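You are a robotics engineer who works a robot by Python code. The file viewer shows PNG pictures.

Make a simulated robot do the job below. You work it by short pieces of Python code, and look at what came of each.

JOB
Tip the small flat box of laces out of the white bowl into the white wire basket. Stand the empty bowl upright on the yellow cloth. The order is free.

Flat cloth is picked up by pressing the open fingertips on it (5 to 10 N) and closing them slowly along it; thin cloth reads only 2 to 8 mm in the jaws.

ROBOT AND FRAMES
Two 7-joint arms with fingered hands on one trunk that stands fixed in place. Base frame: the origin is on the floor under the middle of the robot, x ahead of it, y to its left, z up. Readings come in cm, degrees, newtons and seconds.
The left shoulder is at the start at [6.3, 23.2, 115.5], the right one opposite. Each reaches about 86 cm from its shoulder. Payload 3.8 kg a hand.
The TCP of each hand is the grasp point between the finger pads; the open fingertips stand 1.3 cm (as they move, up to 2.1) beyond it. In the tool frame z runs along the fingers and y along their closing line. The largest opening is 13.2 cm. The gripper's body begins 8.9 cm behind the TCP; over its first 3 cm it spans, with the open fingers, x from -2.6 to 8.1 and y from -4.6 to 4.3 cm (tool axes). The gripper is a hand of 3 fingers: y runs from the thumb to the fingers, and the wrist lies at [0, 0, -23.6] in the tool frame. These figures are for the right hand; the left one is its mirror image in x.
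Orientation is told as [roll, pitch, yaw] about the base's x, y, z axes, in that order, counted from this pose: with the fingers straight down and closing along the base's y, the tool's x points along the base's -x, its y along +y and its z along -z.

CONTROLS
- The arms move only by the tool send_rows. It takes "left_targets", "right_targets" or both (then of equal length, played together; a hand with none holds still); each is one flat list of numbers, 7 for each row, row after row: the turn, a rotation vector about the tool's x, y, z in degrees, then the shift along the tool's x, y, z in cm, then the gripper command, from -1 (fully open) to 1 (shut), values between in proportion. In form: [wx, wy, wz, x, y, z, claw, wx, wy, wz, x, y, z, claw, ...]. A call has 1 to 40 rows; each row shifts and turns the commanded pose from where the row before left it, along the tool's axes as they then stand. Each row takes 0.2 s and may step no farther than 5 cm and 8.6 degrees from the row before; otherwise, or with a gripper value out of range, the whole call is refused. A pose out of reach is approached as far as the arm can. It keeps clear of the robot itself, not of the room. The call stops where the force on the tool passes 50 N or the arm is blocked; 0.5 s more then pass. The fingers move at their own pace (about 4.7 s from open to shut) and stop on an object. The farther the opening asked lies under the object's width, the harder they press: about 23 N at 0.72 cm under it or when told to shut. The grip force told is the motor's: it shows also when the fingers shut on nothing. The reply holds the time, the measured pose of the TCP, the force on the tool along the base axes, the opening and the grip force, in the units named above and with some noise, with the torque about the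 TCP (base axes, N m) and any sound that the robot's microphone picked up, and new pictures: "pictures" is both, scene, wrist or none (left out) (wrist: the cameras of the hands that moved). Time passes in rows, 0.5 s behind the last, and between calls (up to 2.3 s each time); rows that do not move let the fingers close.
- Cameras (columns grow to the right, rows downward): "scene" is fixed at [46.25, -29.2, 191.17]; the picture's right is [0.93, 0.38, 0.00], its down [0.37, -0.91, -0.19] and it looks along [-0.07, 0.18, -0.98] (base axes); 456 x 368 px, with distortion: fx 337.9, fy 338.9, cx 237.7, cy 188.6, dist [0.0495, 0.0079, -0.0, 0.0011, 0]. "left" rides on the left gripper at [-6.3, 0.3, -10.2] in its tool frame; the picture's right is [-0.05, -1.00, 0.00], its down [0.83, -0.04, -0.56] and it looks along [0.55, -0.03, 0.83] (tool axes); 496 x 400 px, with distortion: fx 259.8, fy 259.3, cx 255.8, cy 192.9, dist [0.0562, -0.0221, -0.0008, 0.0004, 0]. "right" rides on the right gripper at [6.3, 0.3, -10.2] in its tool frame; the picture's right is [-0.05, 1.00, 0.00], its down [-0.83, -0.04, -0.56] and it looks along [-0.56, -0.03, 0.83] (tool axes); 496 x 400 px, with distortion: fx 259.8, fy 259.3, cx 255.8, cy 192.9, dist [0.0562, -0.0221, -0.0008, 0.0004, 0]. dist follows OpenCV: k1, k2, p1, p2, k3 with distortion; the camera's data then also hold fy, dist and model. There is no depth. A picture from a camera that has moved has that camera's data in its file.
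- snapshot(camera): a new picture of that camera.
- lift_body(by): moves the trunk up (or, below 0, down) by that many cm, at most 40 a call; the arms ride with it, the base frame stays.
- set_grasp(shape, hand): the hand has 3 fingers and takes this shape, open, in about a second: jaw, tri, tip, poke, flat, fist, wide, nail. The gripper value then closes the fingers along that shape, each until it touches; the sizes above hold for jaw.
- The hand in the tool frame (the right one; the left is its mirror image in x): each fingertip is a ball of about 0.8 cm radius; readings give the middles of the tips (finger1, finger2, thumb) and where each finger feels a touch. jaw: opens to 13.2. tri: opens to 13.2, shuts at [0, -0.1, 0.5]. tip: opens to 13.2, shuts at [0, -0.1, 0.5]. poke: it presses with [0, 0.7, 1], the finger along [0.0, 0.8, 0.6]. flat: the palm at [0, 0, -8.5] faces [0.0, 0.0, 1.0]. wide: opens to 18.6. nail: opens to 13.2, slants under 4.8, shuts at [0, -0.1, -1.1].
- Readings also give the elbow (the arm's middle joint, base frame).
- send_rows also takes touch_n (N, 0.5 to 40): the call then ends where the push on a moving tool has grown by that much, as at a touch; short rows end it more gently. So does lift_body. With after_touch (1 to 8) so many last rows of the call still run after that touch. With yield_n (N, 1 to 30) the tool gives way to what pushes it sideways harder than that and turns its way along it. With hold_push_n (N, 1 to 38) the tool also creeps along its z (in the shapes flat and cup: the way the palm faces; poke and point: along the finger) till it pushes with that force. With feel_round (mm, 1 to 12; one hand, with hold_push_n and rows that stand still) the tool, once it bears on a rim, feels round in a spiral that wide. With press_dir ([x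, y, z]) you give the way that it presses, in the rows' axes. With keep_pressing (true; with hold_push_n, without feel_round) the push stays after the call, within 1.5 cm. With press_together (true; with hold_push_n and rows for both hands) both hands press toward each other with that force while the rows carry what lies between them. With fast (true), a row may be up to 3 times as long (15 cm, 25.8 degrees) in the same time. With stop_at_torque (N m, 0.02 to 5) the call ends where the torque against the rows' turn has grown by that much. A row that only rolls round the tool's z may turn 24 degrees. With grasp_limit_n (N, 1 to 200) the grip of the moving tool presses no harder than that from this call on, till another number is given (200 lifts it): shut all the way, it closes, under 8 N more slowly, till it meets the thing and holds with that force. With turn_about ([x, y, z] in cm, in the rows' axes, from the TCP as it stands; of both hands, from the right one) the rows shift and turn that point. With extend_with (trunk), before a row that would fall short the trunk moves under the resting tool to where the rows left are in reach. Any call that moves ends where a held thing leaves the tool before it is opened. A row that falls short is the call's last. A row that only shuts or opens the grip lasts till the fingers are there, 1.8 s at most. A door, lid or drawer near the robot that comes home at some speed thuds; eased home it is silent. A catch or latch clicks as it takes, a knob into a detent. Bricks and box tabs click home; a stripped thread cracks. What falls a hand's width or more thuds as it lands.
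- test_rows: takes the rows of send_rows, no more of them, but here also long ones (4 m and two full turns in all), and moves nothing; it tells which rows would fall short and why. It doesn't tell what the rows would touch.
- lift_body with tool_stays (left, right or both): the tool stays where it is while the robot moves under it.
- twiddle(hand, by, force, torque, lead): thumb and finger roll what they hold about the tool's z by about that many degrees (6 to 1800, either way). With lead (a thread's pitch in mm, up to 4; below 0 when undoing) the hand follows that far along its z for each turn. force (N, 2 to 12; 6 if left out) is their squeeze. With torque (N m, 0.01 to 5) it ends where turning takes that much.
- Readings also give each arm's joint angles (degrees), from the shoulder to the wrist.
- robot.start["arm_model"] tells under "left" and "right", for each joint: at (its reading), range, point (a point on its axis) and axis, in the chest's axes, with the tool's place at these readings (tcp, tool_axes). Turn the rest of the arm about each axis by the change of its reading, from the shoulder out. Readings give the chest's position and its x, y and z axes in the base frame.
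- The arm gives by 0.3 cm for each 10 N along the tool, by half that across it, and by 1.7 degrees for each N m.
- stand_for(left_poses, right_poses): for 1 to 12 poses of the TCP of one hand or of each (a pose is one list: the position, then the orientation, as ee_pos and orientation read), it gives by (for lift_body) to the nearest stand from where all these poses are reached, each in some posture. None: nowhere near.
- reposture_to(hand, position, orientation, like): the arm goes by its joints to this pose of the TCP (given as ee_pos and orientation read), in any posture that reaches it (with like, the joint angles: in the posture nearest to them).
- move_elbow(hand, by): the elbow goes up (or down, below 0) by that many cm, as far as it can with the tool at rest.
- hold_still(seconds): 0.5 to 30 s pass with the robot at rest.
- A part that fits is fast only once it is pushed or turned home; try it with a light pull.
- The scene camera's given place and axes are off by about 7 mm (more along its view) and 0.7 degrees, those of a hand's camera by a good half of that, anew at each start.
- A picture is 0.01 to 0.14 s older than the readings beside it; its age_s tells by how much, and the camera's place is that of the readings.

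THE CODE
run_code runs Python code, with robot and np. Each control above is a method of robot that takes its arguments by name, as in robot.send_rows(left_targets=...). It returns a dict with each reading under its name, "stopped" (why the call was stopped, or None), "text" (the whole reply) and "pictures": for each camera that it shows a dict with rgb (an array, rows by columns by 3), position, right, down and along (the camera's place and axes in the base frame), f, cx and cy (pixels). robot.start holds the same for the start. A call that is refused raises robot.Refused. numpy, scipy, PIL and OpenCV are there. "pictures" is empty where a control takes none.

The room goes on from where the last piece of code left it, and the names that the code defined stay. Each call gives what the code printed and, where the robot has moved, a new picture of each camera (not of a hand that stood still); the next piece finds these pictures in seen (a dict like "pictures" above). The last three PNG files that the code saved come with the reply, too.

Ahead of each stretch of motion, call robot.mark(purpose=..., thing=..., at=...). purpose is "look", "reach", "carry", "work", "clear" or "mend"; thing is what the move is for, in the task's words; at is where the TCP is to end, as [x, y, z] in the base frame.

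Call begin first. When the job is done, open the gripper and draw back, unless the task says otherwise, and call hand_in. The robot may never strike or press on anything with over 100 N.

Request:
begin()

```text
The code runs in /workdir/runs/start0.
t: 0.0
left_ee_pos: [36.83, 4.28, 127.65]
left_orientation: [-0.1, 0.0, 0.1]
left_contact_force: [0.7, -0.5, 0.5]
left_wrist_torque: [0.0, -0.02, -0.01]
left_gripper_width: 13.17
left_finger_force: 0.0
left_shape: jaw
left_fingertips: [[-1.18, 7.4, 0.46], [1.24, 7.32, 0.45], [-0.03, -7.44, 0.39]]
left_joint angles: [150.4, 49.2, -73.9, 81.6, -47.7, 112.7, -13.3]
left_elbow: [28.69, 29.64, 138.06]
right_ee_pos: [28.58, -23.81, 123.71]
right_orientation: [0.0, 0.0, 0.1]
right_contact_force: [-0.7, 0.5, -0.8]
right_wrist_torque: [0.03, 0.01, -0.01]
right_gripper_width: 13.2
right_finger_force: 0.1
right_shape: jaw
right_fingertips: [[1.19, 7.4, 0.47], [-1.19, 7.47, 0.48], [-0.02, -7.54, 0.39]]
right_joint angles: [26.6, 142.0, 34.3, 105.7, -28.0, 102.1, 134.9]
right_elbow: [7.29, -43.11, 138.49]
trunk travel left (down, up): [-42.7, 5.4]
chest position: [2.15, -0.04, 113.04]
chest axes: [[0.9416, 0.0004, -0.3366], [-0.0004, 1.0, 0.0], [0.3366, 0.0001, 0.9416]]
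at 0 s; pictures: scene, right, left
```

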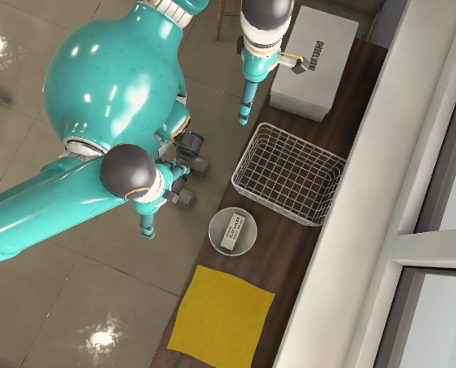

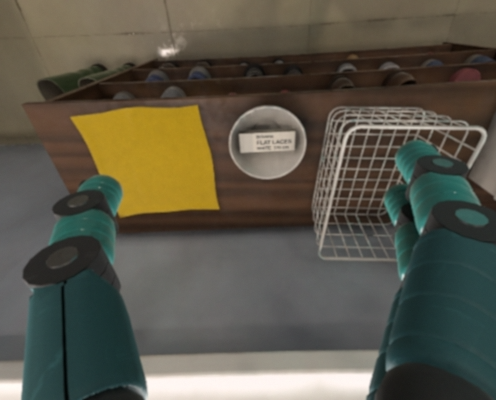

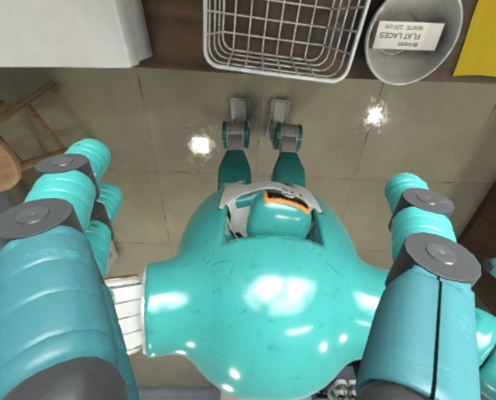

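```python
from PIL import Image
import cv2
s=robot.start
print(s.keys())
for k,p in s['pictures'].items():
    print(k,{a:b for a,b in p.items() if a!='rgb'})
    im=Image.fromarray(p['rgb']); im.resize((im.width*3,im.height*3),Image.LANCZOS).save(f'{k}0.png')
print(s['arm_model'])
```

```text
dict_keys(['stopped', 'text', 't', 'left_ee_pos', 'left_orientation', 'left_contact_force', 'left_wrist_torque', 'left_gripper_width', 'left_finger_force', 'left_shape', 'left_fingertips', 'left_joint angles', 'left_elbow', 'right_ee_pos', 'right_orientation', 'right_contact_force', 'right_wrist_torque', 'right_gripper_width', 'right_finger_force', 'right_shape', 'right_fingertips', 'right_joint angles', 'right_elbow', 'trunk travel left (down, up)', 'chest position', 'chest axes', 'pictures', 'arm_model'])
scene {'position': array([ 46.25, -29.2 , 191.17]), 'right': array([0.9254, 0.3791, 0.    ]), 'down': array([ 0.3722, -0.9085, -0.1899]), 'along': array([-0.072 ,  0.1757, -0.9818]), 'f': 337.9, 'cx': 237.7, 'cy': 188.6, 'fy': 338.9, 'dist': array([ 0.0495,  0.0079, -0.    ,  0.0011,  0.    ]), 'model': 'radial', 'age_s': 0.068}
right {'position': array([ 22.24, -23.51, 133.74]), 'right': array([0.0527, 0.9986, 0.0016]), 'down': array([ 0.8304, -0.0447,  0.5553]), 'along': array([ 0.5547, -0.0279, -0.8316]), 'f': 259.8, 'cx': 255.8, 'cy': 192.9, 'fy': 259.3, 'dist': array([ 0.0562, -0.0221, -0.0008,  0.0004,  0.    ]), 'model': 'radial', 'age_s': 0.032}
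left {'position': array([ 43.38,   4.45, 137.89]), 'right': array([ 5.430e-02, -9.986e-01,  4.000e-04]), 'down': array([-0.8295, -0.0448,  0.5568]), 'along': array([-0.5559, -0.0306, -0.8307]), 'f': 259.8, 'cx': 255.8, 'cy': 192.9, 'fy': 259.3, 'dist': array([ 0.0562, -0.0221, -0.0008,  0.0004,  0.    ]), 'model': 'radial', 'age_s': 0.028}
{'left': {'at': [150.43, 49.19, -73.85, 81.58, -47.7, 112.67, -13.28], 'range': [[-66.0, 170.0], [-23.0, 147.0], [-147.0, 147.0], [2.0, 144.0], [-164.0, 164.0], [-115.0, 115.0], [-172.0, 172.0]], 'point': [[2.0, 17.39, 0.0], [3.01, 23.16, 3.64], [7.05, 25.95, 11.97], [16.53, 29.65, 32.34], [18.42, 22.36, 38.87], [19.84, 4.2, 47.7], [21.69, 4.19, 42.52]], 'axis': [[0.0, -0.9553, -0.2955], [-0.8698, -0.1458, 0.4714], [-0.4185, -0.2882, -0.8613], [0.9082, -0.1232, -0.4001], [-0.0704, 0.8972, -0.436], [0.9164, 0.2309, 0.3271], [-0.3365, 0.0016, 0.9417]], 'slides': [False, False, False, False, False, False, False], 'tcp': [27.79, 4.16, 25.44], 'tool_axes': [[-0.9417, -0.0011, -0.3365], [-0.0005, 1.0, -0.0019], [0.3365, -0.0016, -0.9417]]}, 'right': {'at': [26.62, 142.05, 34.34, 105.69, -27.98, 102.15, 134.93], 'range': [[-66.0, 170.0], [-23.0, 147.0], [-147.0, 147.0], [2.0, 144.0], [-164.0, 164.0], [-115.0, 115.0], [-172.0, 172.0]], 'point': [[2.0, -17.39, 0.0], [2.91, -24.23, 0.21], [0.44, -30.35, 7.27], [-3.77, -43.04, 25.69], [1.45, -37.83, 32.41], [13.19, -23.85, 41.14], [15.05, -23.85, 35.96]], 'axis': [[0.0, -0.9553, 0.2955], [-0.894, -0.1324, -0.428], [-0.2561, -0.6329, 0.7306], [-0.8079, 0.5551, 0.1978], [0.5802, 0.6907, 0.4316], [-0.6652, 0.7076, -0.2382], [0.3373, 0.0002, -0.9414]], 'slides': [False, False, False, False, False, False, False], 'tcp': [21.16, -23.85, 18.89], 'tool_axes': [[-0.9414, -0.0004, -0.3373], [-0.0004, 1.0,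 0.0], [0.3373, 0.0002, -0.9414]]}}
at 0 s; pictures: scene0.png, right0.png, left0.png
```

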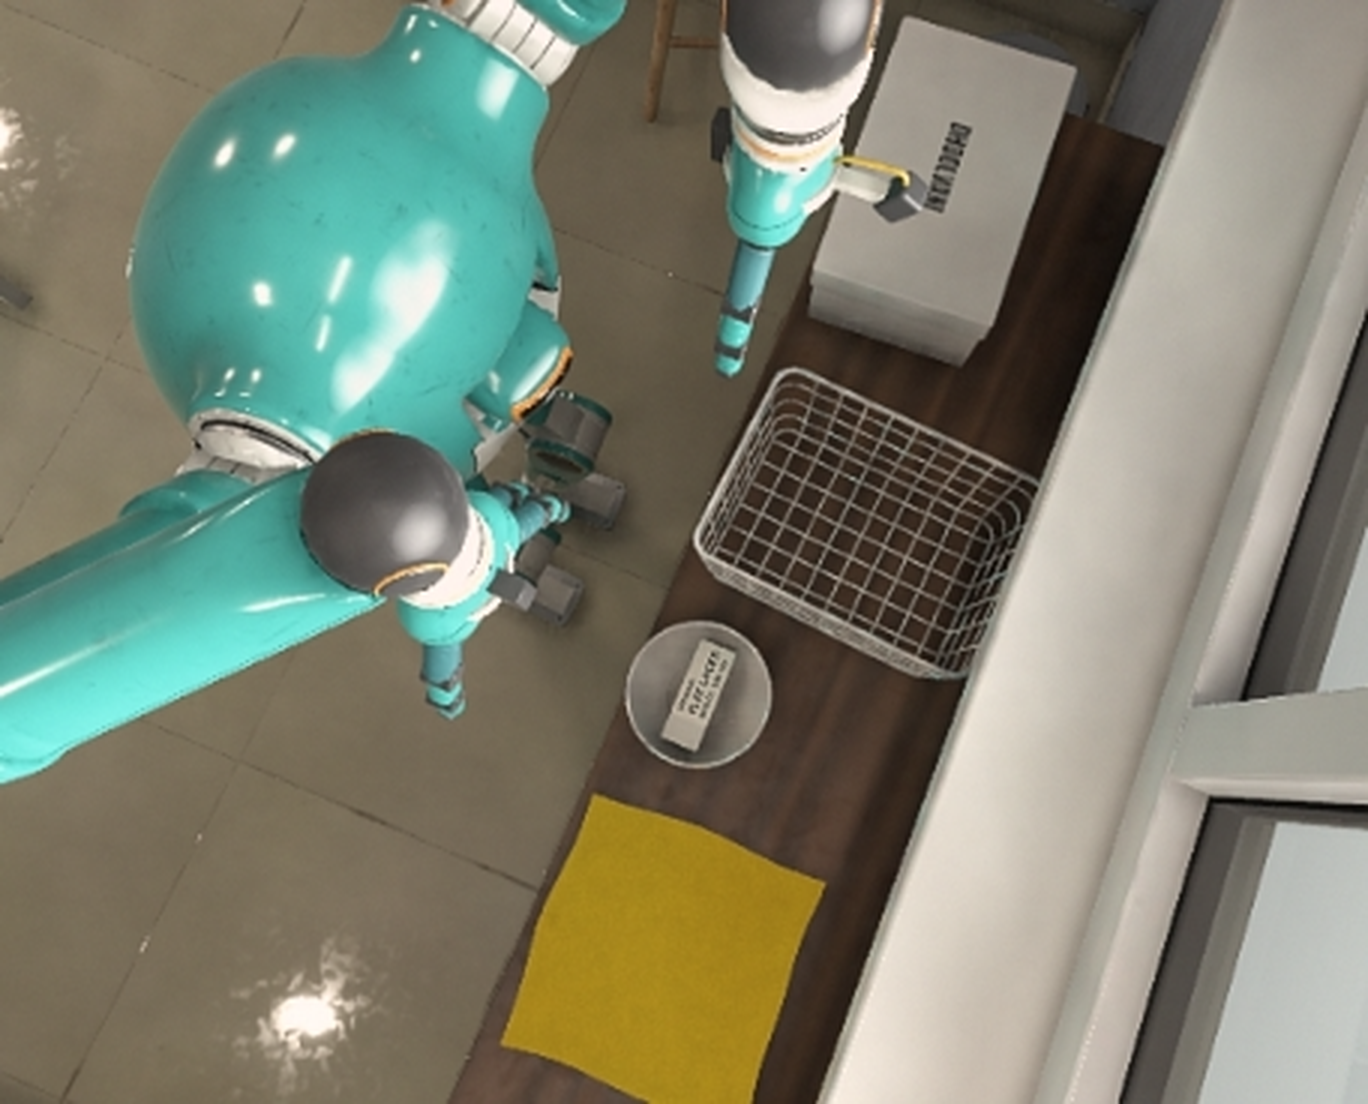

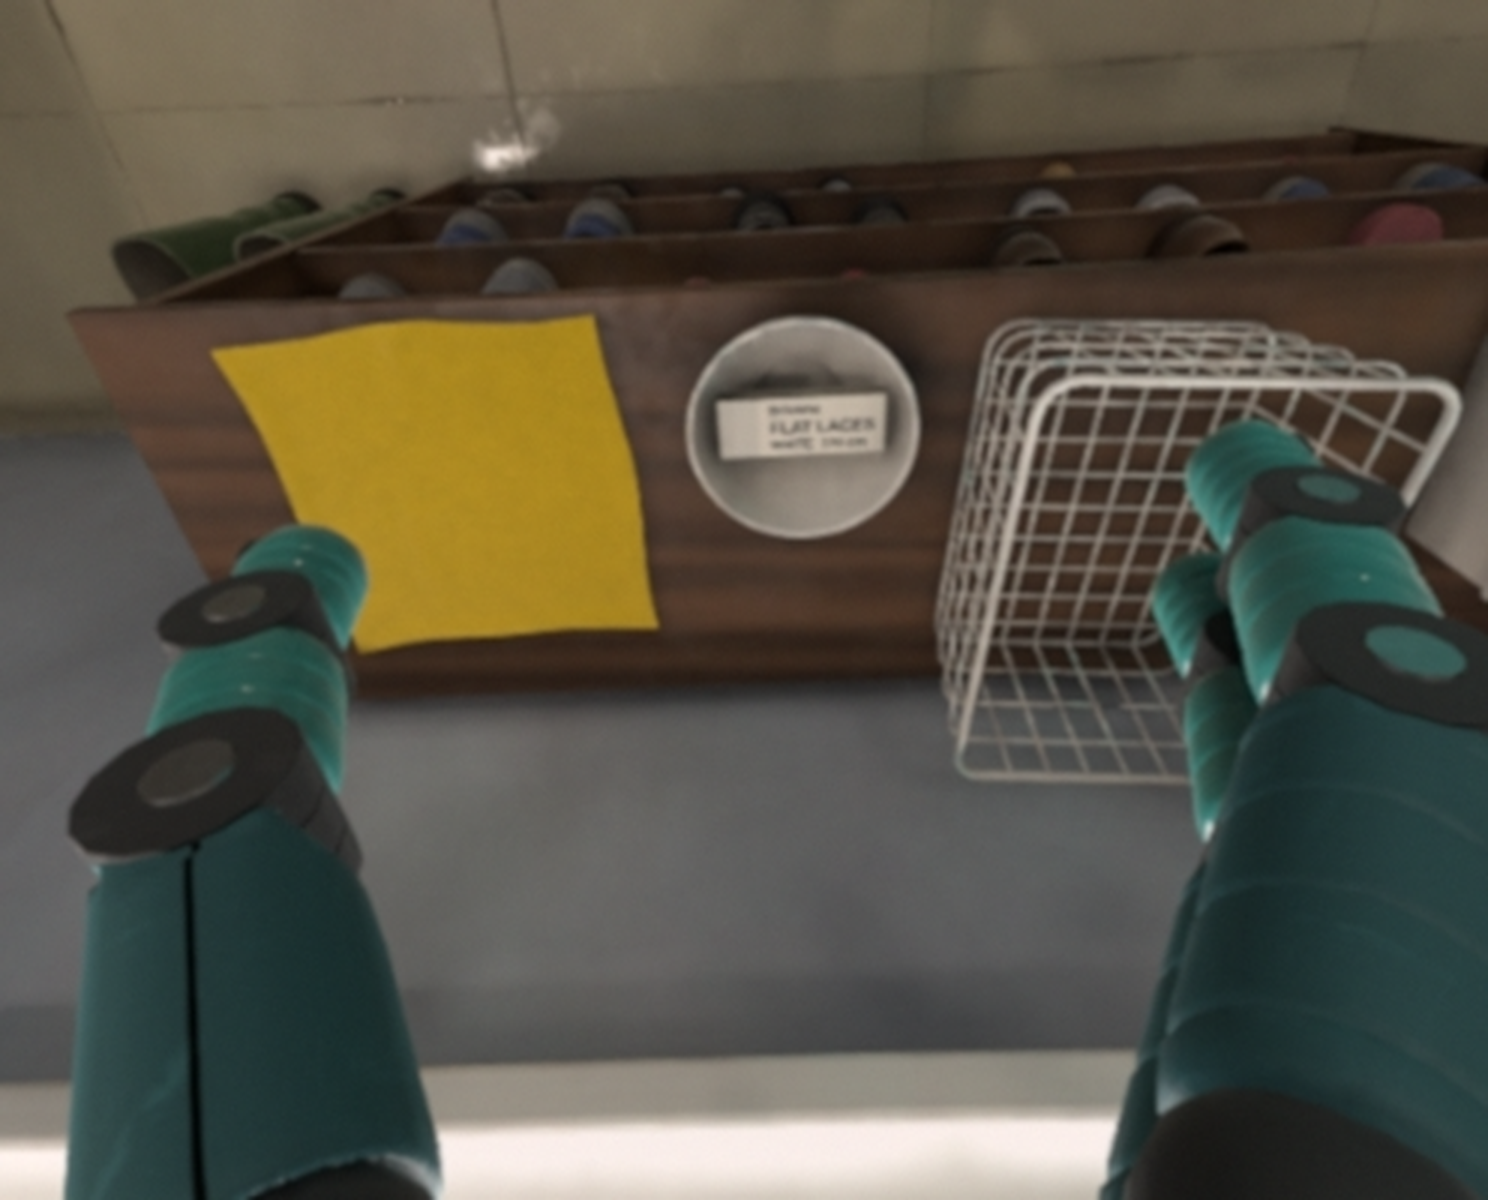

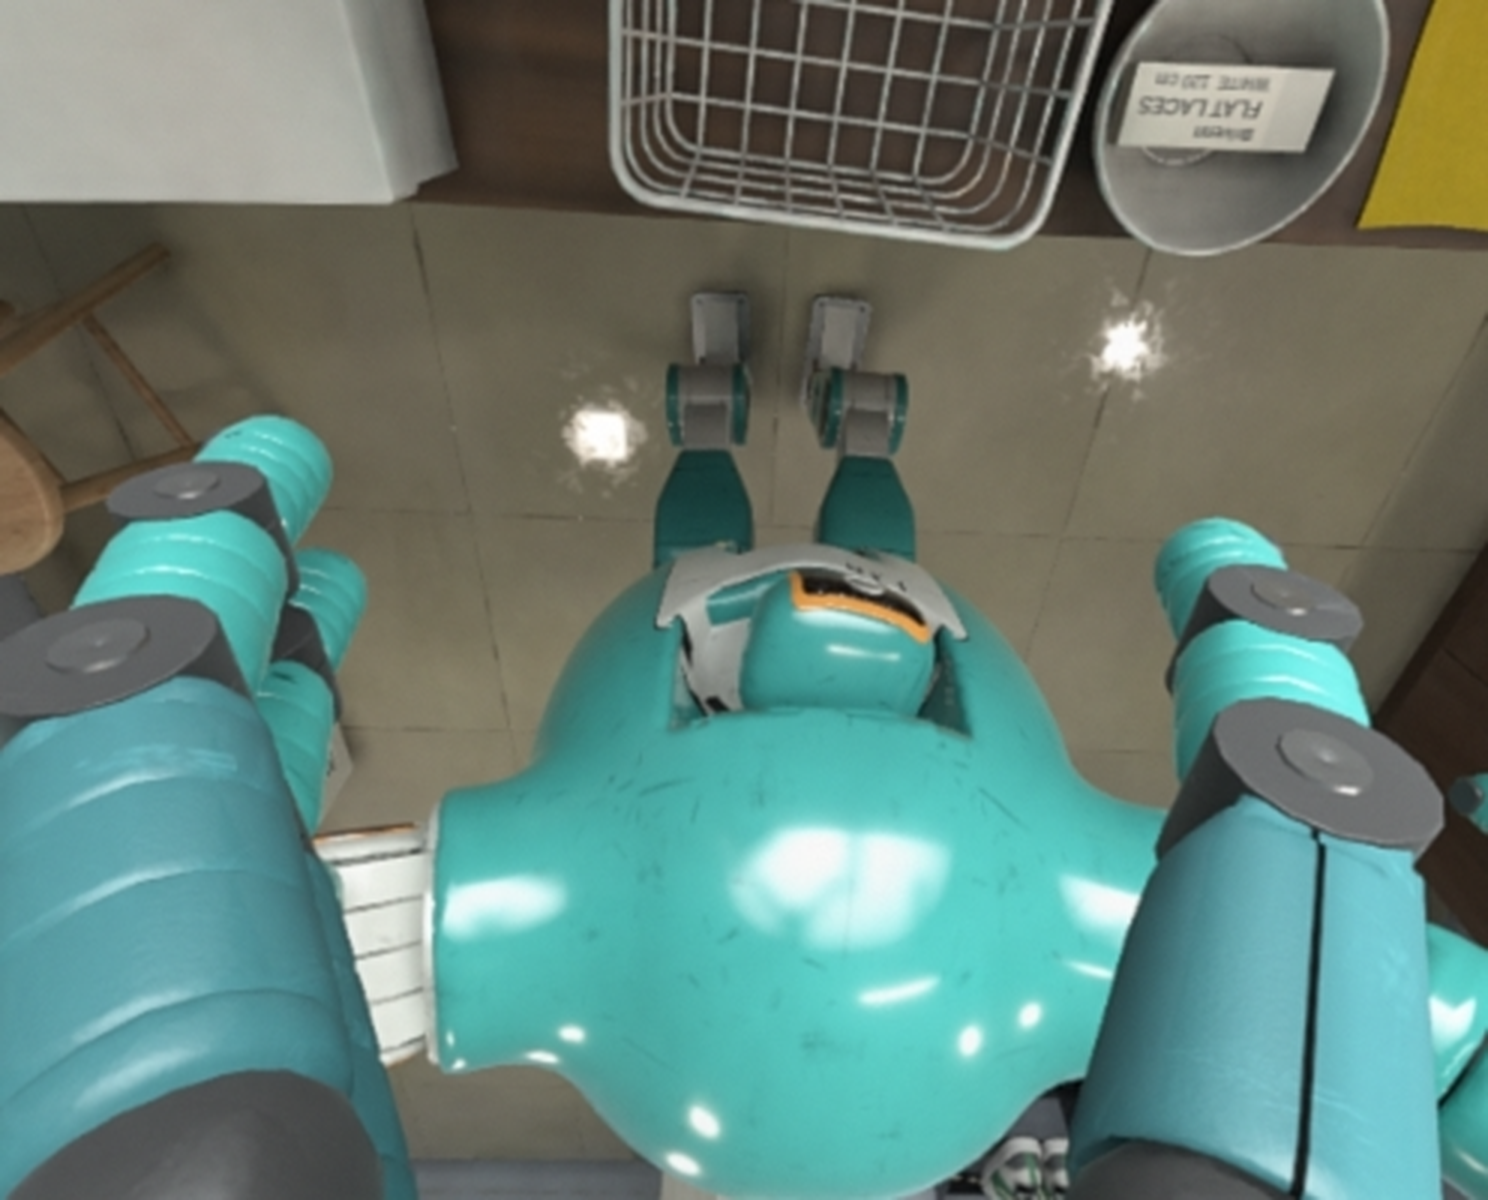

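```python
from scipy.optimize import least_squares
from scipy.spatial.transform import Rotation as Rot
P0=robot.start['pictures']
def K(p): return np.array([[p['f'],0,p['cx']],[0,p.get('fy',p['f']),p['cy']],[0,0,1.]])
def ray(p,u,v):
    x,y=cv2.undistortPoints(np.array([[[u,v]]],float),K(p),np.array(p['dist'],float))[0,0]
    d=p['right']*x+p['down']*y+p['along']; return np.array(p['position'],float),d/np.linalg.norm(d)
def proj(p,X):
    X=np.atleast_2d(X)-p['position']; C=np.stack([X@p['right'],X@p['down'],X@p['along']],1)
    return cv2.projectPoints(C.astype(float),np.zeros(3),np.zeros(3),K(p),np.array(p['dist'],float))[0][:,0]
def tri(rays):
    A=np.zeros((3,3));b=np.zeros(3)
    for o,d in rays:
        M=np.eye(3)-np.outer(d,d);A+=M;b+=M@o
    X=np.linalg.solve(A,b)
    return X,[round(float(np.linalg.norm(np.cross(X-o,d))),2) for o,d in rays]
def onz(p,u,v,z):
    o,d=ray(p,u,v); return o+d*(z-o[2])/d[2]
def d3(u,v,k=3): return ((u+.5)/k-.5,(v+.5)/k-.5)
pts={'clothA':dict(scene=(593,795),right=(594,316),left=(1358,228)),
'clothB':dict(scene=(826,884),right=(659,628)),
'clothC':dict(scene=(502,1044),right=(212,351)),
'box_nl':dict(scene=(702,638),right=(886,393),left=(1117,146)),
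'box_fl':dict(scene=(736,650),right=(884,451),left=(1137,63)),
'box_fr':dict(scene=(696,751),right=(721,459),left=(1334,70)),
'box_nr':dict(scene=(662,739),right=(717,400),left=(1306,151)),
'bask_nr':dict(scene=(698,545),right=(1050,392),left=(1030,235)),
'bask_nl':dict(scene=(787,372),right=(1450,392),left=(627,190)),
}
np.set_printoptions(precision=2,suppress=True,linewidth=150)
for n,c in pts.items():
    print(n,*tri([ray(P0[k],*d3(*uv)) for k,uv in c.items()]))
def crop(p,box,k,name):
    im=Image.fromarray(p['rgb']).crop(box); im=im.resize((im.width*k,im.height*k),Image.BICUBIC); im.save(name); return im
crop(P0['scene'],(195,195,275,275),12,'a.png');crop(P0['right'],(215,90,325,200),9,'b.png');crop(P0['left'],(350,0,496,100),8,'c.png')
```

```text
clothA [ 35.6  -36.39  79.5 ] [0.75, 0.8, 0.64]
clothB [ 61.75 -35.43  80.95] [0.63, 0.63]
clothC [ 37.15 -62.54  79.85] [0.48, 0.48]
box_nl [ 40.15 -16.96  84.58] [0.72, 0.65, 0.8]
box_fl [ 44.09 -16.85  84.68] [0.67, 0.71, 0.81]
box_fr [ 44.2  -28.05  84.31] [0.69, 0.76, 0.76]
box_nr [ 40.27 -28.19  84.07] [0.73, 0.69, 0.67]
bask_nr [36.84 -9.88 94.71] [0.65, 0.56, 0.82]
bask_nl [38.12 10.08 94.91] [0.92, 0.52, 1.25]
at 0 s; pictures: a.png, b.png, c.png
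```

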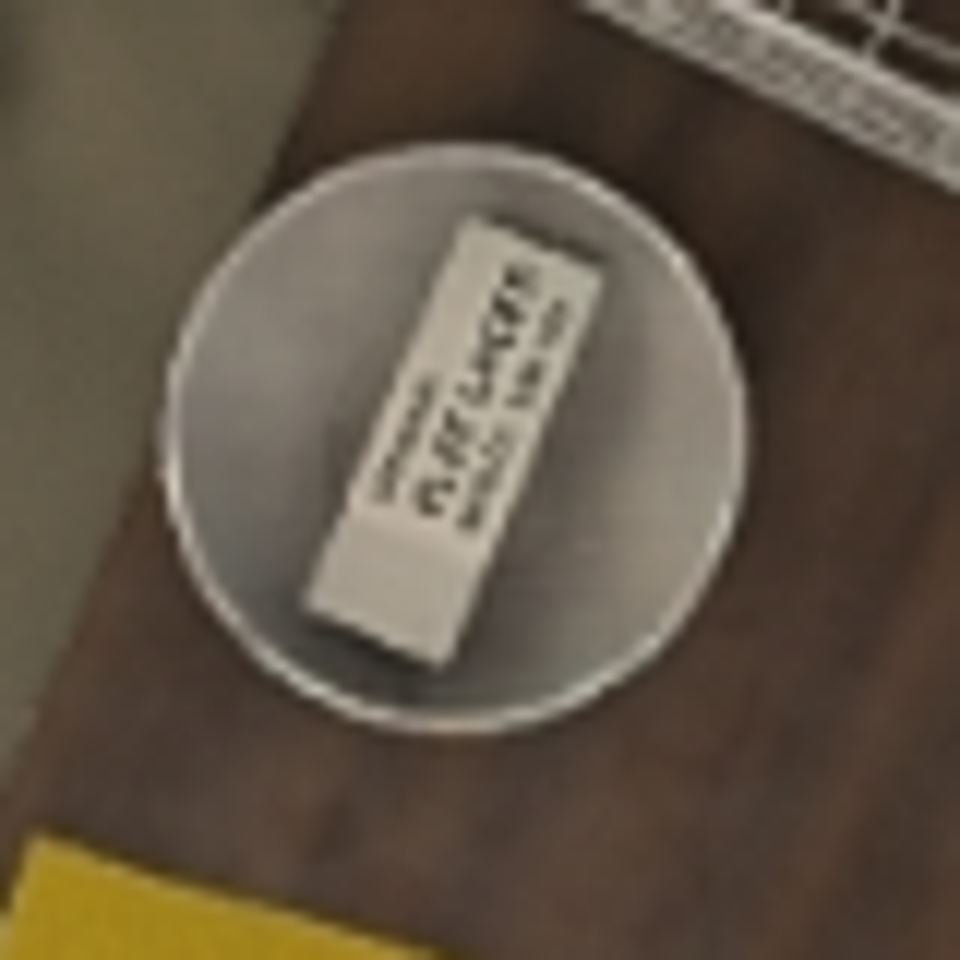

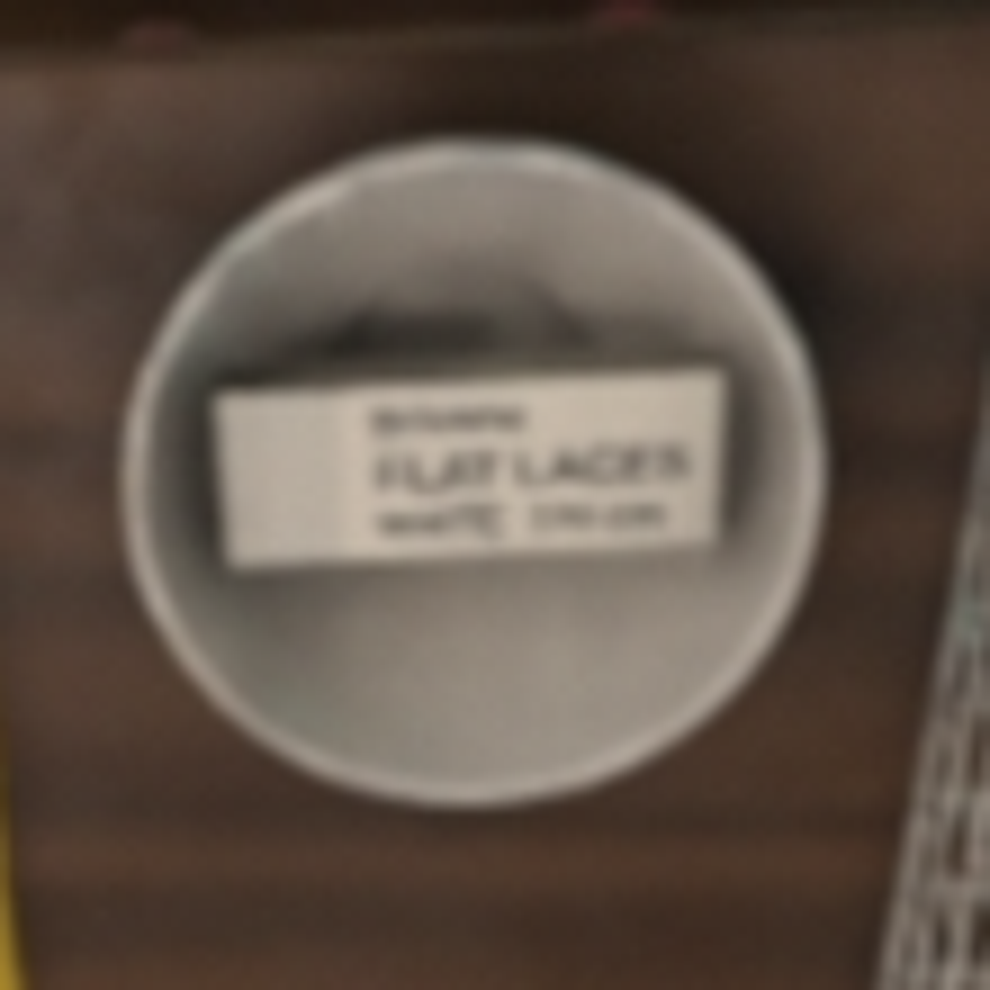

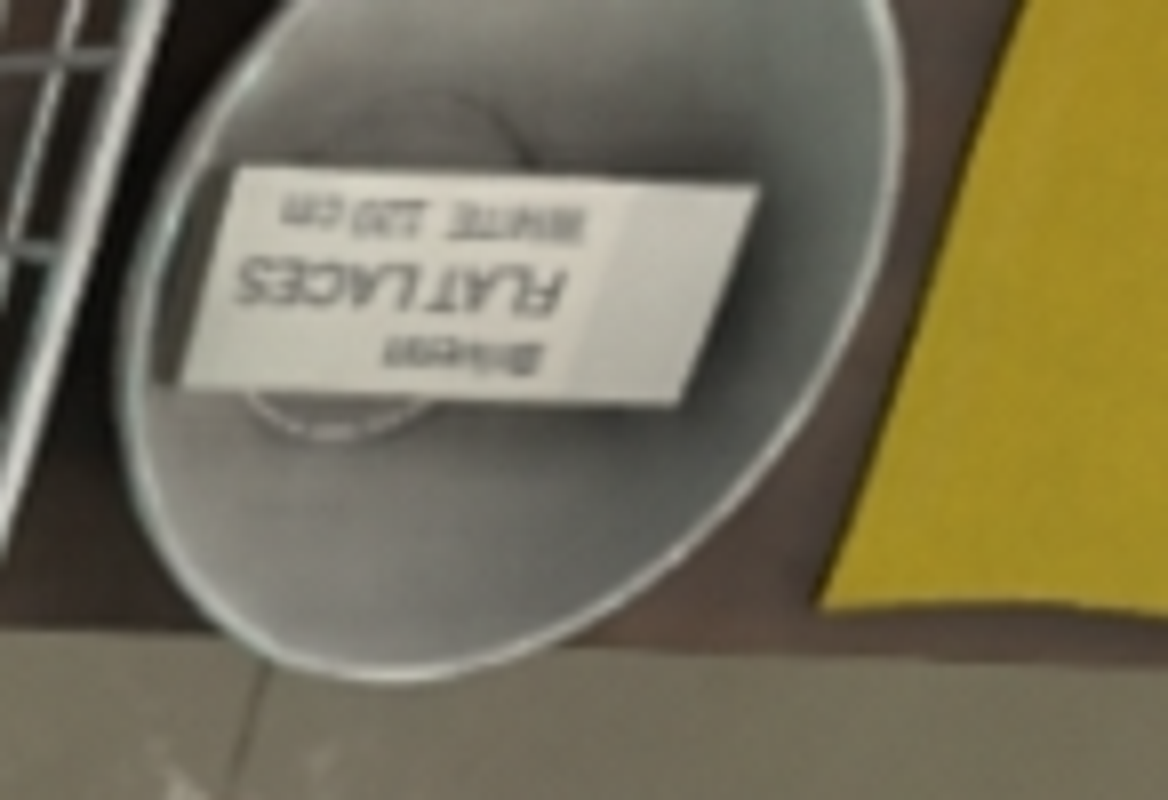

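```python
def cr(pts,box,k): return [(box[0]+(u+.5)/k-.5,box[1]+(v+.5)/k-.5) for u,v in pts]
rim={'scene':cr([(460,148),(600,185),(690,265),(743,430),(705,570),(600,685),(460,724),(320,690),(220,595),(167,440),(200,305),(300,200)],(195,195),12),
'right':cr([(480,146),(640,185),(760,290),(818,470),(780,610),(660,740),(470,797),(300,755),(180,640),(131,490),(170,340),(300,200)],(215,90),9),
'left':cr([(300,10),(195,170),(130,350),(165,530),(260,640),(390,675),(560,630),(690,540),(820,385),(885,220),(893,100),(875,10)],(350,0),8)}
obs={n:{k:d3(*uv) for k,uv in c.items()} for n,c in pts.items() if not n.startswith('bask')}
for n,a,b,c in [('box_nl',(468,215),(725,370),(178,387)),('box_fl',(604,268),(717,541),(240,166)),('box_fr',(441,668),(228,570),(761,185)),('box_nr',(304,607),(214,393),(679,405))]:
    obs[n]=dict(scene=cr([a],(195,195),12)[0],right=cr([b],(215,90),9)[0],left=cr([c],(350,0),8)[0])
def adj(p,e):
    # e: rotvec(deg) and shift (cm) in camera axes
    B=np.stack([p['right'],p['down'],p['along']],1); R=B@Rot.from_rotvec(np.radians(e[:3])).as_matrix()
    q=dict(p); q.update(position=p['position']+B@e[3:],right=R[:,0],down=R[:,1],along=R[:,2]); return q
cams=['scene','right','left']; names=list(obs)
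edge={'left':[d3(420,203),d3(700,220),d3(1080,236),d3(1470,250)],'right':[d3(70,313),d3(620,290),d3(1000,266),d3(1480,240)],'scene':[d3(455,1095),d3(590,770),d3(680,560),d3(800,300)]}
def res(x):
    C={k:adj(P0[k],x[6*i:6*i+6]) for i,k in enumerate(cams)}
    r=[]
    for i,k in enumerate(cams):
        f=1 if k=='scene' else .6
        r+=list(x[6*i:6*i+3]/(.45*f))+list(x[6*i+3:6*i+6]/(np.array([.45,.45,.8])*f))
    cx,cy,cz,R,zt,xe,sl=x[18:25]
    for k in cams:
        for uv in rim[k]:
            X=onz(C[k],*uv,cz); r.append((np.hypot(X[0]-cx,X[1]-cy)-R)/.12)
        for uv in edge[k]:
            X=onz(C[k],*uv,zt); r.append((X[0]-xe-sl*X[1])/.5)
    for j,n in enumerate(names):
        X=x[25+3*j:28+3*j]
        for k,uv in obs[n].items(): r+=list((proj(C[k],X)[0]-uv)/.5)
        if n.startswith('cloth'): r.append((X[2]-zt-.2)/.2)
    return np.array(r)
x0=np.r_[np.zeros(18),42,-22.5,87,7.7,80,35,0,np.concatenate([tri([ray(P0[k],*uv) for k,uv in obs[n].items()])[0] for n in names])]
sol=least_squares(res,x0);x=sol.x
sd=np.sqrt(np.diag(np.linalg.inv(sol.jac.T@sol.jac)))
print(sol.cost,len(sol.fun));print(x[:18].reshape(3,6));print(x[18:25],sd[18:25]);print(dict(zip(names,x[25:].reshape(-1,3))))
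E={k:x[6*i:6*i+6].copy() for i,k in enumerate(cams)}
C0={k:adj(P0[k],E[k]) for k in cams}
for n in ['bask_nr','bask_nl']: print(n,*tri([ray(C0[k],*d3(*uv)) for k,uv in pts[n].items()]))
zt=x[22]
print('back edge',onz(C0['right'],*d3(400,700),zt),onz(C0['right'],*d3(900,680),zt))
print('clothD',onz(C0['right'],*d3(360,654),zt))
for z in (93,94,95,96):
    print(z,'far right corner',onz(C0['right'],*d3(965,772),z),onz(C0['scene'],*d3(950,678),z),'near side',onz(C0['right'],*d3(1250,383),z),onz(C0['left'],*d3(830,223),z),onz(C0['scene'],*d3(738,455),z))
print('bowl floor',[onz(C0['left'],*uv,zt+.7) for uv in cr([(340,435),(250,398),(430,398),(430,92),(530,160),(320,155)],(350,0),8)])
```

```text
14.618320047095423 107
[[ 0.49  0.15 -0.22  0.17 -0.19 -0.05]
 [ 0.21  0.12 -0.16  0.13 -0.2  -0.21]
 [ 0.23  0.02  0.18  0.23 -0.11 -0.37]]
[ 42.13 -22.04  86.76   7.32  80.23  34.38   0.  ] [0.29 0.27 0.63 0.08 0.75 0.33 0.01]
{'clothA': array([ 35.64, -35.7 ,  80.49]), 'clothB': array([ 61.79, -34.68,  80.41]), 'clothC': array([ 36.97, -61.49,  80.43]), 'box_nl': array([ 40.15, -16.55,  85.02]), 'box_fl': array([ 44.1 , -16.56,  85.08]), 'box_fr': array([ 44.19, -27.57,  84.98]), 'box_nr': array([ 40.17, -27.59,  84.96])}
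bask_nr [36.85 -9.54 95.  ] [0.11, 0.09, 0.11]
bask_nl [38.11 10.66 94.59] [0.24, 0.18, 0.42]
back edge [ 68.84 -59.    80.23] [ 68.86 -13.72  80.23]
clothD [ 63.39 -60.77  80.23]
93 far right corner [ 66.93 -10.83  93.  ] [ 64.24 -11.86  93.  ] near side [37.78  1.44 93.  ] [36.54  0.49 93.  ] [36.89  1.06 93.  ]
94 far right corner [ 65.83 -11.14  94.  ] [ 64.06 -12.04  94.  ] near side [37.39  0.83 94.  ] [36.7   0.58 94.  ] [36.99  0.76 94.  ]
95 far right corner [ 64.73 -11.44  95.  ] [ 63.88 -12.21  95.  ] near side [37.    0.22 95.  ] [36.85  0.66 95.  ] [37.08  0.45 95.  ]
96 far right corner [ 63.63 -11.75  96.  ] [ 63.69 -12.38  96.  ] near side [36.62 -0.38 96.  ] [37.01  0.74 96.  ] [37.18  0.15 96.  ]
bowl floor [array([ 39.02, -22.3 ,  80.93]), array([ 39.7 , -19.91,  80.93]), array([ 39.85, -24.14,  80.93]), array([ 45.63, -21.91,  80.93]), array([ 44.5 , -24.6 ,  80.93]), array([ 44.41, -19.9 ,  80.93])]
at 0 s; pictures: none, as the robot has not moved
```

```python
# sill edge (line along y): intersect in x-z
def xz(r1,r2):
    (o1,d1),(o2,d2)=r1,r2
    t=np.linalg.solve(np.array([[d1[0],-d2[0]],[d1[2],-d2[2]]]),(o2-o1)[[0,2]]); return o1+t[0]*d1,o2+t[1]*d2
print('sill top edge',xz(ray(C0['scene'],*d3(968,680)),ray(C0['right'],*d3(800,1122))))
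o,d=ray(C0['right'],*d3(800,1057)); print('sill lower',o+d*(60.5-o[0])/d[0])
def Rof(rpy): return Rot.from_euler('xyz',rpy,degrees=True).as_matrix()@np.diag([-1,1,-1.])
def rpyof(R): return Rot.from_matrix(R@np.diag([-1,1,-1.])).as_euler('xyz',degrees=True)
p0=np.array(s['right_ee_pos']);R0=Rof(s['right_orientation'])
for n,uv,xx in [('thumb dip',(235,602),.9),('thumb pip',(185,770),1.0),('f dip',(1328,487),2.1),('f pip',(1415,652),2.2),('thumb tip',(305,580),0)]:
    o,d=ray(C0['right'],*d3(*uv)); o=R0.T@(o-p0); d=R0.T@d; print(n,o+d*(xx-o[0])/d[0])
print(proj(C0['right'],[p0+R0@np.array(t) for t in s['right_fingertips']])*3+1,proj(P0['right'],[p0+R0@np.array(t) for t in s['right_fingertips']])*3+1)
def Rz(a): return Rot.from_euler('z',a,degrees=True).as_matrix()
def Rx(a): return Rot.from_euler('x',a,degrees=True).as_matrix()
def hand(yaw,roll): return Rof([roll,0,yaw])
def rows(start,poses,g):
    p,R=start;out=[]
    for i,(q,Q) in enumerate(poses):
        out+=list(np.degrees(Rot.from_matrix(R.T@Q).as_rotvec()))+list(R.T@(np.array(q)-p))+[float(g[i] if np.ndim(g) else g)]
        p,R=np.array(q,float),Q
    return [float(v) for v in out]
W=[((33,-22,92),hand(90,-20)),((35.4,-22,84.6),hand(90,-20)),((38,-19,102),hand(55,-20)),((50,3,106),hand(0,5)),((50,3,105),hand(-10,50)),((50,0,104),hand(-15,90)),((50,-1,106),hand(-15,110)),((50,0,110),hand(-10,50)),((49,-30,102),hand(0,-20)),((49,-41,85),hand(0,-20))]
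r=robot.test_rows(right_targets=rows((p0,R0),W,0));print(r['text'])
```

```text
sill top edge (array([ 60.93, -15.85, 117.98]), array([ 60.93, -23.88, 117.98]))
sill lower [ 60.5  -23.78 115.56]
thumb dip [ 0.9  -6.92 -1.44]
thumb pip [ 1.   -5.58 -4.56]
f dip [ 2.1   6.7  -1.84]
f pip [ 2.2   5.58 -4.93]
thumb tip [ 0.   -7.29  0.48]
[[1260.66  469.  ]
 [1220.69  601.21]
 [ 286.71  584.78]] [[1281.96  448.06]
 [1239.07  584.79]
 [ 289.14  570.33]]
right hand would fall short: row 1, 2, 4, 5, 6, 7, 8, 9 (row 1: joint 4 at its end (1 is at the shoulder); short by 8.4 cm and 24.0 degrees; another posture of the arm reaches the last pose; with extend_with the robot looks for a place from which the rows are in reach)
right fingertips at the last pose, as now bent (base frame): [[47.7, -34.3, 82.0], [50.1, -34.3, 82.0], [48.9, -48.3, 87.2]]
at 0 s; pictures: scene
```

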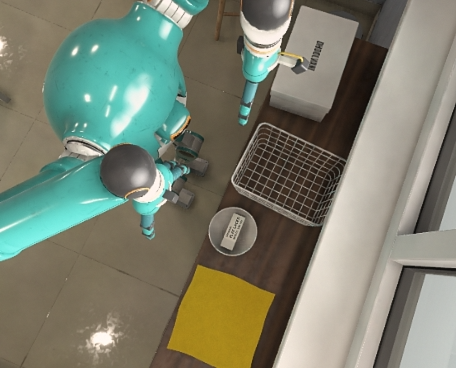

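```python
AM=s['arm_model']['right'];q0=np.array(AM['at']);LIM=np.array(AM['range'])
CP=np.array(s['chest position']);CA=np.array(s['chest axes']).T
def fk(q,CP=CP,CA=CA):
    R=np.eye(3);t=np.zeros(3);J=[]
    for i in range(7):
        a=np.array(AM['axis'][i]);pt=np.array(AM['point'][i])
        J.append(CP+CA@(R@pt+t))
        Ri=Rot.from_rotvec(a/np.linalg.norm(a)*np.radians(q[i]-q0[i])).as_matrix()
        t=t+R@(pt-Ri@pt);R=R@Ri
    return CP+CA@(R@np.array(AM['tcp'])+t),CA@R@np.array(AM['tool_axes']).T,np.array(J)
print(fk(q0))
def ik(p,R,qi):
    def f(q):
        a,B,_=fk(q); return np.r_[(a-p),np.degrees(Rot.from_matrix(B.T@R).as_rotvec())*.3,(q-qi)*.002,((q-LIM.mean(1))/(LIM[:,1]-LIM[:,0])*2)**3*.15]
    r=least_squares(f,np.clip(qi,LIM[:,0]+1,LIM[:,1]-1),bounds=(LIM[:,0],LIM[:,1]));return r.x,np.linalg.norm(r.fun[:6])
BC=np.array([42.13,-22.04]);ZR=86.76
def grasp(phi,al,thumb_in,rr=6.65,z=ZR-2.2):
    p=np.r_[BC+rr*np.array([np.cos(np.radians(phi)),np.sin(np.radians(phi))]),z]
    return (p,hand(phi-90,-al)) if thumb_in else (p,hand(phi+90,al))
def interp(a,b,n):
    rv=Rot.from_matrix(a[1].T@b[1]).as_rotvec()
    return [(np.array(a[0])+(np.array(b[0])-a[0])*k/n,a[1]@Rot.from_rotvec(rv*k/n).as_matrix()) for k in range(1,n+1)]
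for ti in (True,False):
  for phi in (-135,-150):
    for al in (25,50):
        G=grasp(phi,al,ti); pre=(G[0]+np.array([-1,-1,6]),G[1]); up=(G[0]+np.array([3,0,18]),G[1])
        q=q0.copy()
        for P in interp((p0,R0),pre,6)+[G]: q,e=ik(*P,q)
        print(ti,phi,al,q.round(),round(e,2),'elbow',fk(q)[2][3].round(),'wrist',fk(q)[2][5].round())
        print('   ',robot.test_rows(right_targets=rows((p0,R0),[pre,G,up],0))['text'].split('\n')[0])
```

```text
(array([ 28.44, -23.88, 123.7 ]), array([[-1., -0.,  0.],
       [-0.,  1.,  0.],
       [-0.,  0., -1.]]), array([[  4.04, -17.43, 112.37],
       [  4.97, -24.27, 112.26],
       [  5.02, -30.39, 119.74],
       [  7.26, -43.08, 138.5 ],
       [ 14.44, -37.87, 143.07],
       [ 28.43, -23.88, 147.34],
       [ 28.43, -23.88, 141.83]]))
True -135 25 [ -33.  123.   26.  134. -105.   26.   23.] 0.0 elbow [ 16. -51. 125.] wrist [ 30. -34. 106.]
    every row is in reach
True -135 50 [ -15.   82.    7.  136. -107.   25.   -8.] 0.0 elbow [  2. -56. 109.] wrist [ 25. -40. 100.]
    right hand would fall short: row 1, 2, 3 (row 1: joint 4 at its end (1 is at the shoulder); short by 19.2 cm and 78.0 degrees; another posture of the arm reaches the last pose; with extend_with the robot looks for a place from which the rows are in reach)
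True -150 25 [ -46.  124.   40.  140. -126.   37.   59.] 0.01 elbow [ 17. -51. 124.] wrist [ 28. -30. 106.]
    right hand would fall short: row 1 (row 1: joint 4 at its end (1 is at the shoulder); short by 9.8 cm and 35.0 degrees; another posture of the arm reaches the last pose; with extend_with the robot looks for a place from which the rows are in reach)
True -150 50 [ -13.   80.    0.  144. -148.   31.   37.] 0.89 elbow [  1. -56. 107.] wrist [ 21. -36.  99.]
    right hand would fall short: row 1, 2, 3 (row 1: joint 4 at its end (1 is at the shoulder); short by 19.2 cm and 71.0 degrees; the last pose is in reach with the trunk moved by 5.0 cm; with extend_with the robot looks for a place from which the rows are in reach)
False -135 25 [-19. 147.   1. 135.  -3.  -5. 111.] 0.02 elbow [ 21. -42. 133.] wrist [ 30. -34. 106.]
    right hand would fall short: row 2 (row 2: joint 2, 7 at its end (1 is at the shoulder); short by 3.0 cm and 0.0 degrees; another posture of the arm reaches the last pose; with extend_with the robot looks for a place from which the rows are in reach)
False -135 50 [  -8.   56.   14.  136. -106.   52.  160.] 0.0 elbow [ -3. -52.  96.] wrist [ 25. -40. 100.]
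    every row is in reach
False -150 25 [-21. 147.   7. 142.  19. -19. 106.] 0.01 elbow [ 21. -42. 133.] wrist [ 28. -30. 106.]
    right hand would fall short: row 1, 2, 3 (row 1: joint 2, 4, 7 at its end (1 is at the shoulder); short by 8.2 cm and 16.0 degrees; another posture of the arm reaches the last pose; with extend_with the robot looks for a place from which the rows are in reach)
False -150 50 [-50. 120.  21. 144. -28. -35. 116.] 0.04 elbow [ 14. -53. 122.] wrist [ 21. -34. 100.]
    right hand would fall short: row 1, 2, 3 (row 1: joint 1, 7 at its end (1 is at the shoulder); short by 15.1 cm and 35.0 degrees; the last pose is in reach with the trunk moved by 5.0 cm; with extend_with the robot looks for a place from which the rows are in reach)
at 0 s; pictures: scene
```

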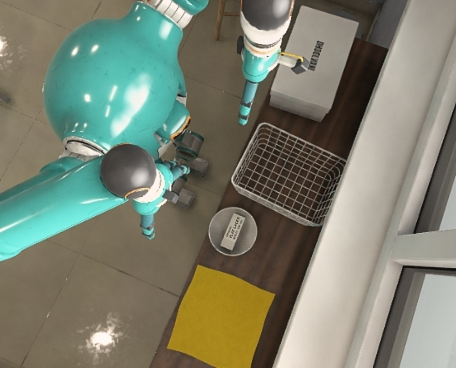

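```python
from scipy.interpolate import CubicSpline, PchipInterpolator
from scipy.spatial.transform import RotationSpline
def sample(fn,dmax=3.0,amax=7.5,ramp=0.2,N=400):
    # fn(u)->(p,R); returns poses with eased, bounded steps
    us=np.linspace(0,1,N+1);Ps=[fn(u) for u in us]
    c=np.r_[0,np.cumsum([max(np.linalg.norm(b[0]-a[0])/dmax,np.degrees(Rot.from_matrix(a[1].T@b[1]).magnitude())/amax,1e-9) for a,b in zip(Ps,Ps[1:])])]
    n=max(2,int(np.ceil(c[-1]/(1-ramp))));t=np.arange(1,n+1)/n
    e=np.where(t<ramp,t**2/(2*ramp),np.where(t>1-ramp,1-ramp-(1-t)**2/(2*ramp),t-ramp/2))/(1-ramp)
    return [fn(u) for u in np.interp(e*c[-1],c,us)]
def gw(w): return 1-w/6.6
def show(r,h='right'):
    print('\n'.join(l for l in r['text'].split('\n') if not l.startswith('left')))
PHI=-138
A1=(np.array([37.5,-27,96.]),hand(PHI-90,-35))
wr=lambda P:P[0]-23.6*P[1][:,2]
def f1(u):
    R=hand(0.1+u*(132-0.1),-35*u)
    w=(1-u)*wr((p0,R0))+u*wr(A1)+4*u*(1-u)*np.array([5.,-3,0])
    return w+23.6*R[:,2],R
path=sample(f1)
g=np.minimum(-1+(gw(3.2)+1)*np.arange(1,len(path)+1)/(len(path)-3),gw(3.2))
rw=rows((p0,R0),path,g);print(len(path));print(np.array([P[0] for P in path[::3]]))
print(robot.test_rows(right_targets=rw)['text'])
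```

```text
23
[[ 28.69 -24.04 123.52]
 [ 30.48 -27.32 120.73]
 [ 34.13 -32.27 115.83]
 [ 37.88 -35.25 111.09]
 [ 40.78 -35.73 106.59]
 [ 41.79 -33.71 102.3 ]
 [ 40.05 -29.82  98.27]
 [ 37.69 -27.18  96.14]]
every row is in reach
right fingertips at the last pose, as now bent (base frame): [[34.0, -31.8, 91.3], [32.3, -30.0, 91.3], [42.2, -22.8, 100.0]]
at 0 s; pictures: scene
```

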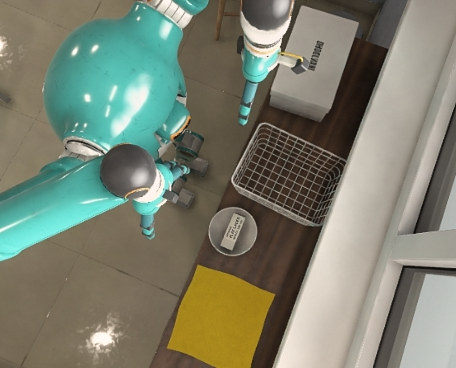

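```python
A1=(np.array([36.5,-27.2,95.]),hand(PHI-90,-35))
for b in (0,1,2,3,4,5):
    def f1(u):
        R=hand(0.1+u*(132-0.1),-35*u**2)
        return (1-u)*p0+u*A1[0]+4*u*(1-u)*b*np.array([.8,-1.,0]),R
    path=sample(f1)
    g=np.minimum(-1+(gw(3.2)+1)*np.arange(1,len(path)+1)/(len(path)-3),gw(3.2))
    rw=rows((p0,R0),path,g)
    t=robot.test_rows(right_targets=rw)['text'].split('\n')[0];print(b,len(path),t)
    if t.startswith('every'): break
if t.startswith('every'):
    robot.mark(purpose='reach',thing='white bowl',at=[37.2,-26.5,84.6])
    r=robot.send_rows(right_targets=rw);cur=path[-1];show(r)
```

```text
0 23 every row is in reach
t: 5.6
right_ee_pos: [36.31, -27.26, 95.07]
right_orientation: [-35.0, 0.2, 131.7]
right_contact_force: [0.4, -0.1, -0.3]
right_wrist_torque: [0.0, -0.05, -0.01]
right_gripper_width: 3.15
right_finger_force: 0.0
right_shape: jaw
right_fingertips: [[1.17, 2.4, 0.5], [-1.26, 2.42, 0.56], [-0.01, -2.47, 0.39]]
right_joint angles: [-44.5, 97.8, 59.4, 141.1, -90.1, 43.9, 8.5]
right_elbow: [4.53, -56.23, 120.15]
right joints allow a turn about the tool's z of: [160.0, -180.0]
trunk travel left (down, up): [-42.7, 5.4]
chest position: [2.23, 0.05, 113.14]
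chest axes: [[0.9425, 0.0, -0.3342], [0.0, 1.0, 0.0], [0.3342, -0.0001, 0.9425]]
at 6 s; pictures: scene, right
```

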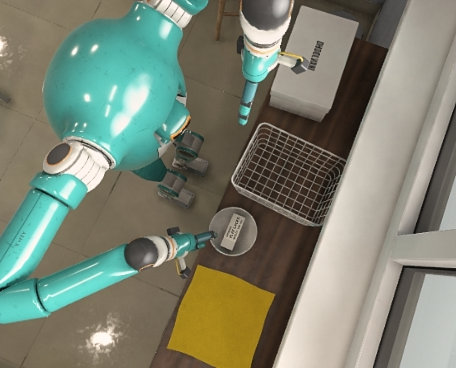

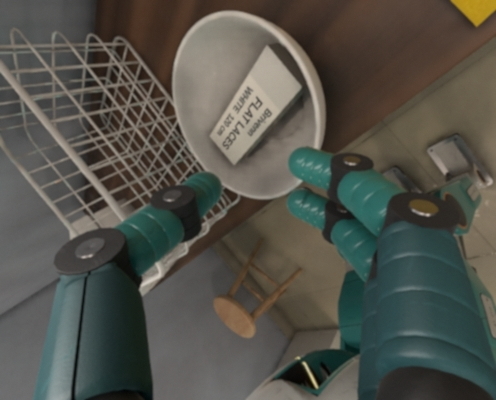

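```python
P1=seen['right'];r1=r
im=crop(P1,(150,0,390,240),5,'a.png')
a=np.array(im);c1=adj(P1,E['right'])
th=np.linspace(0,2*np.pi,60)
for u,v in proj(c1,np.c_[BC[0]+7.32*np.cos(th),BC[1]+7.32*np.sin(th),np.full(60,ZR)]): cv2.circle(a,(int((u-150+.5)*5),int((v+.5)*5)),2,(255,0,0),-1)
Image.fromarray(a).save('a.png')
crop(P1,(0,0,496,400),3,'b.png')
```

```text
at 6 s; pictures: a.png, b.png
```

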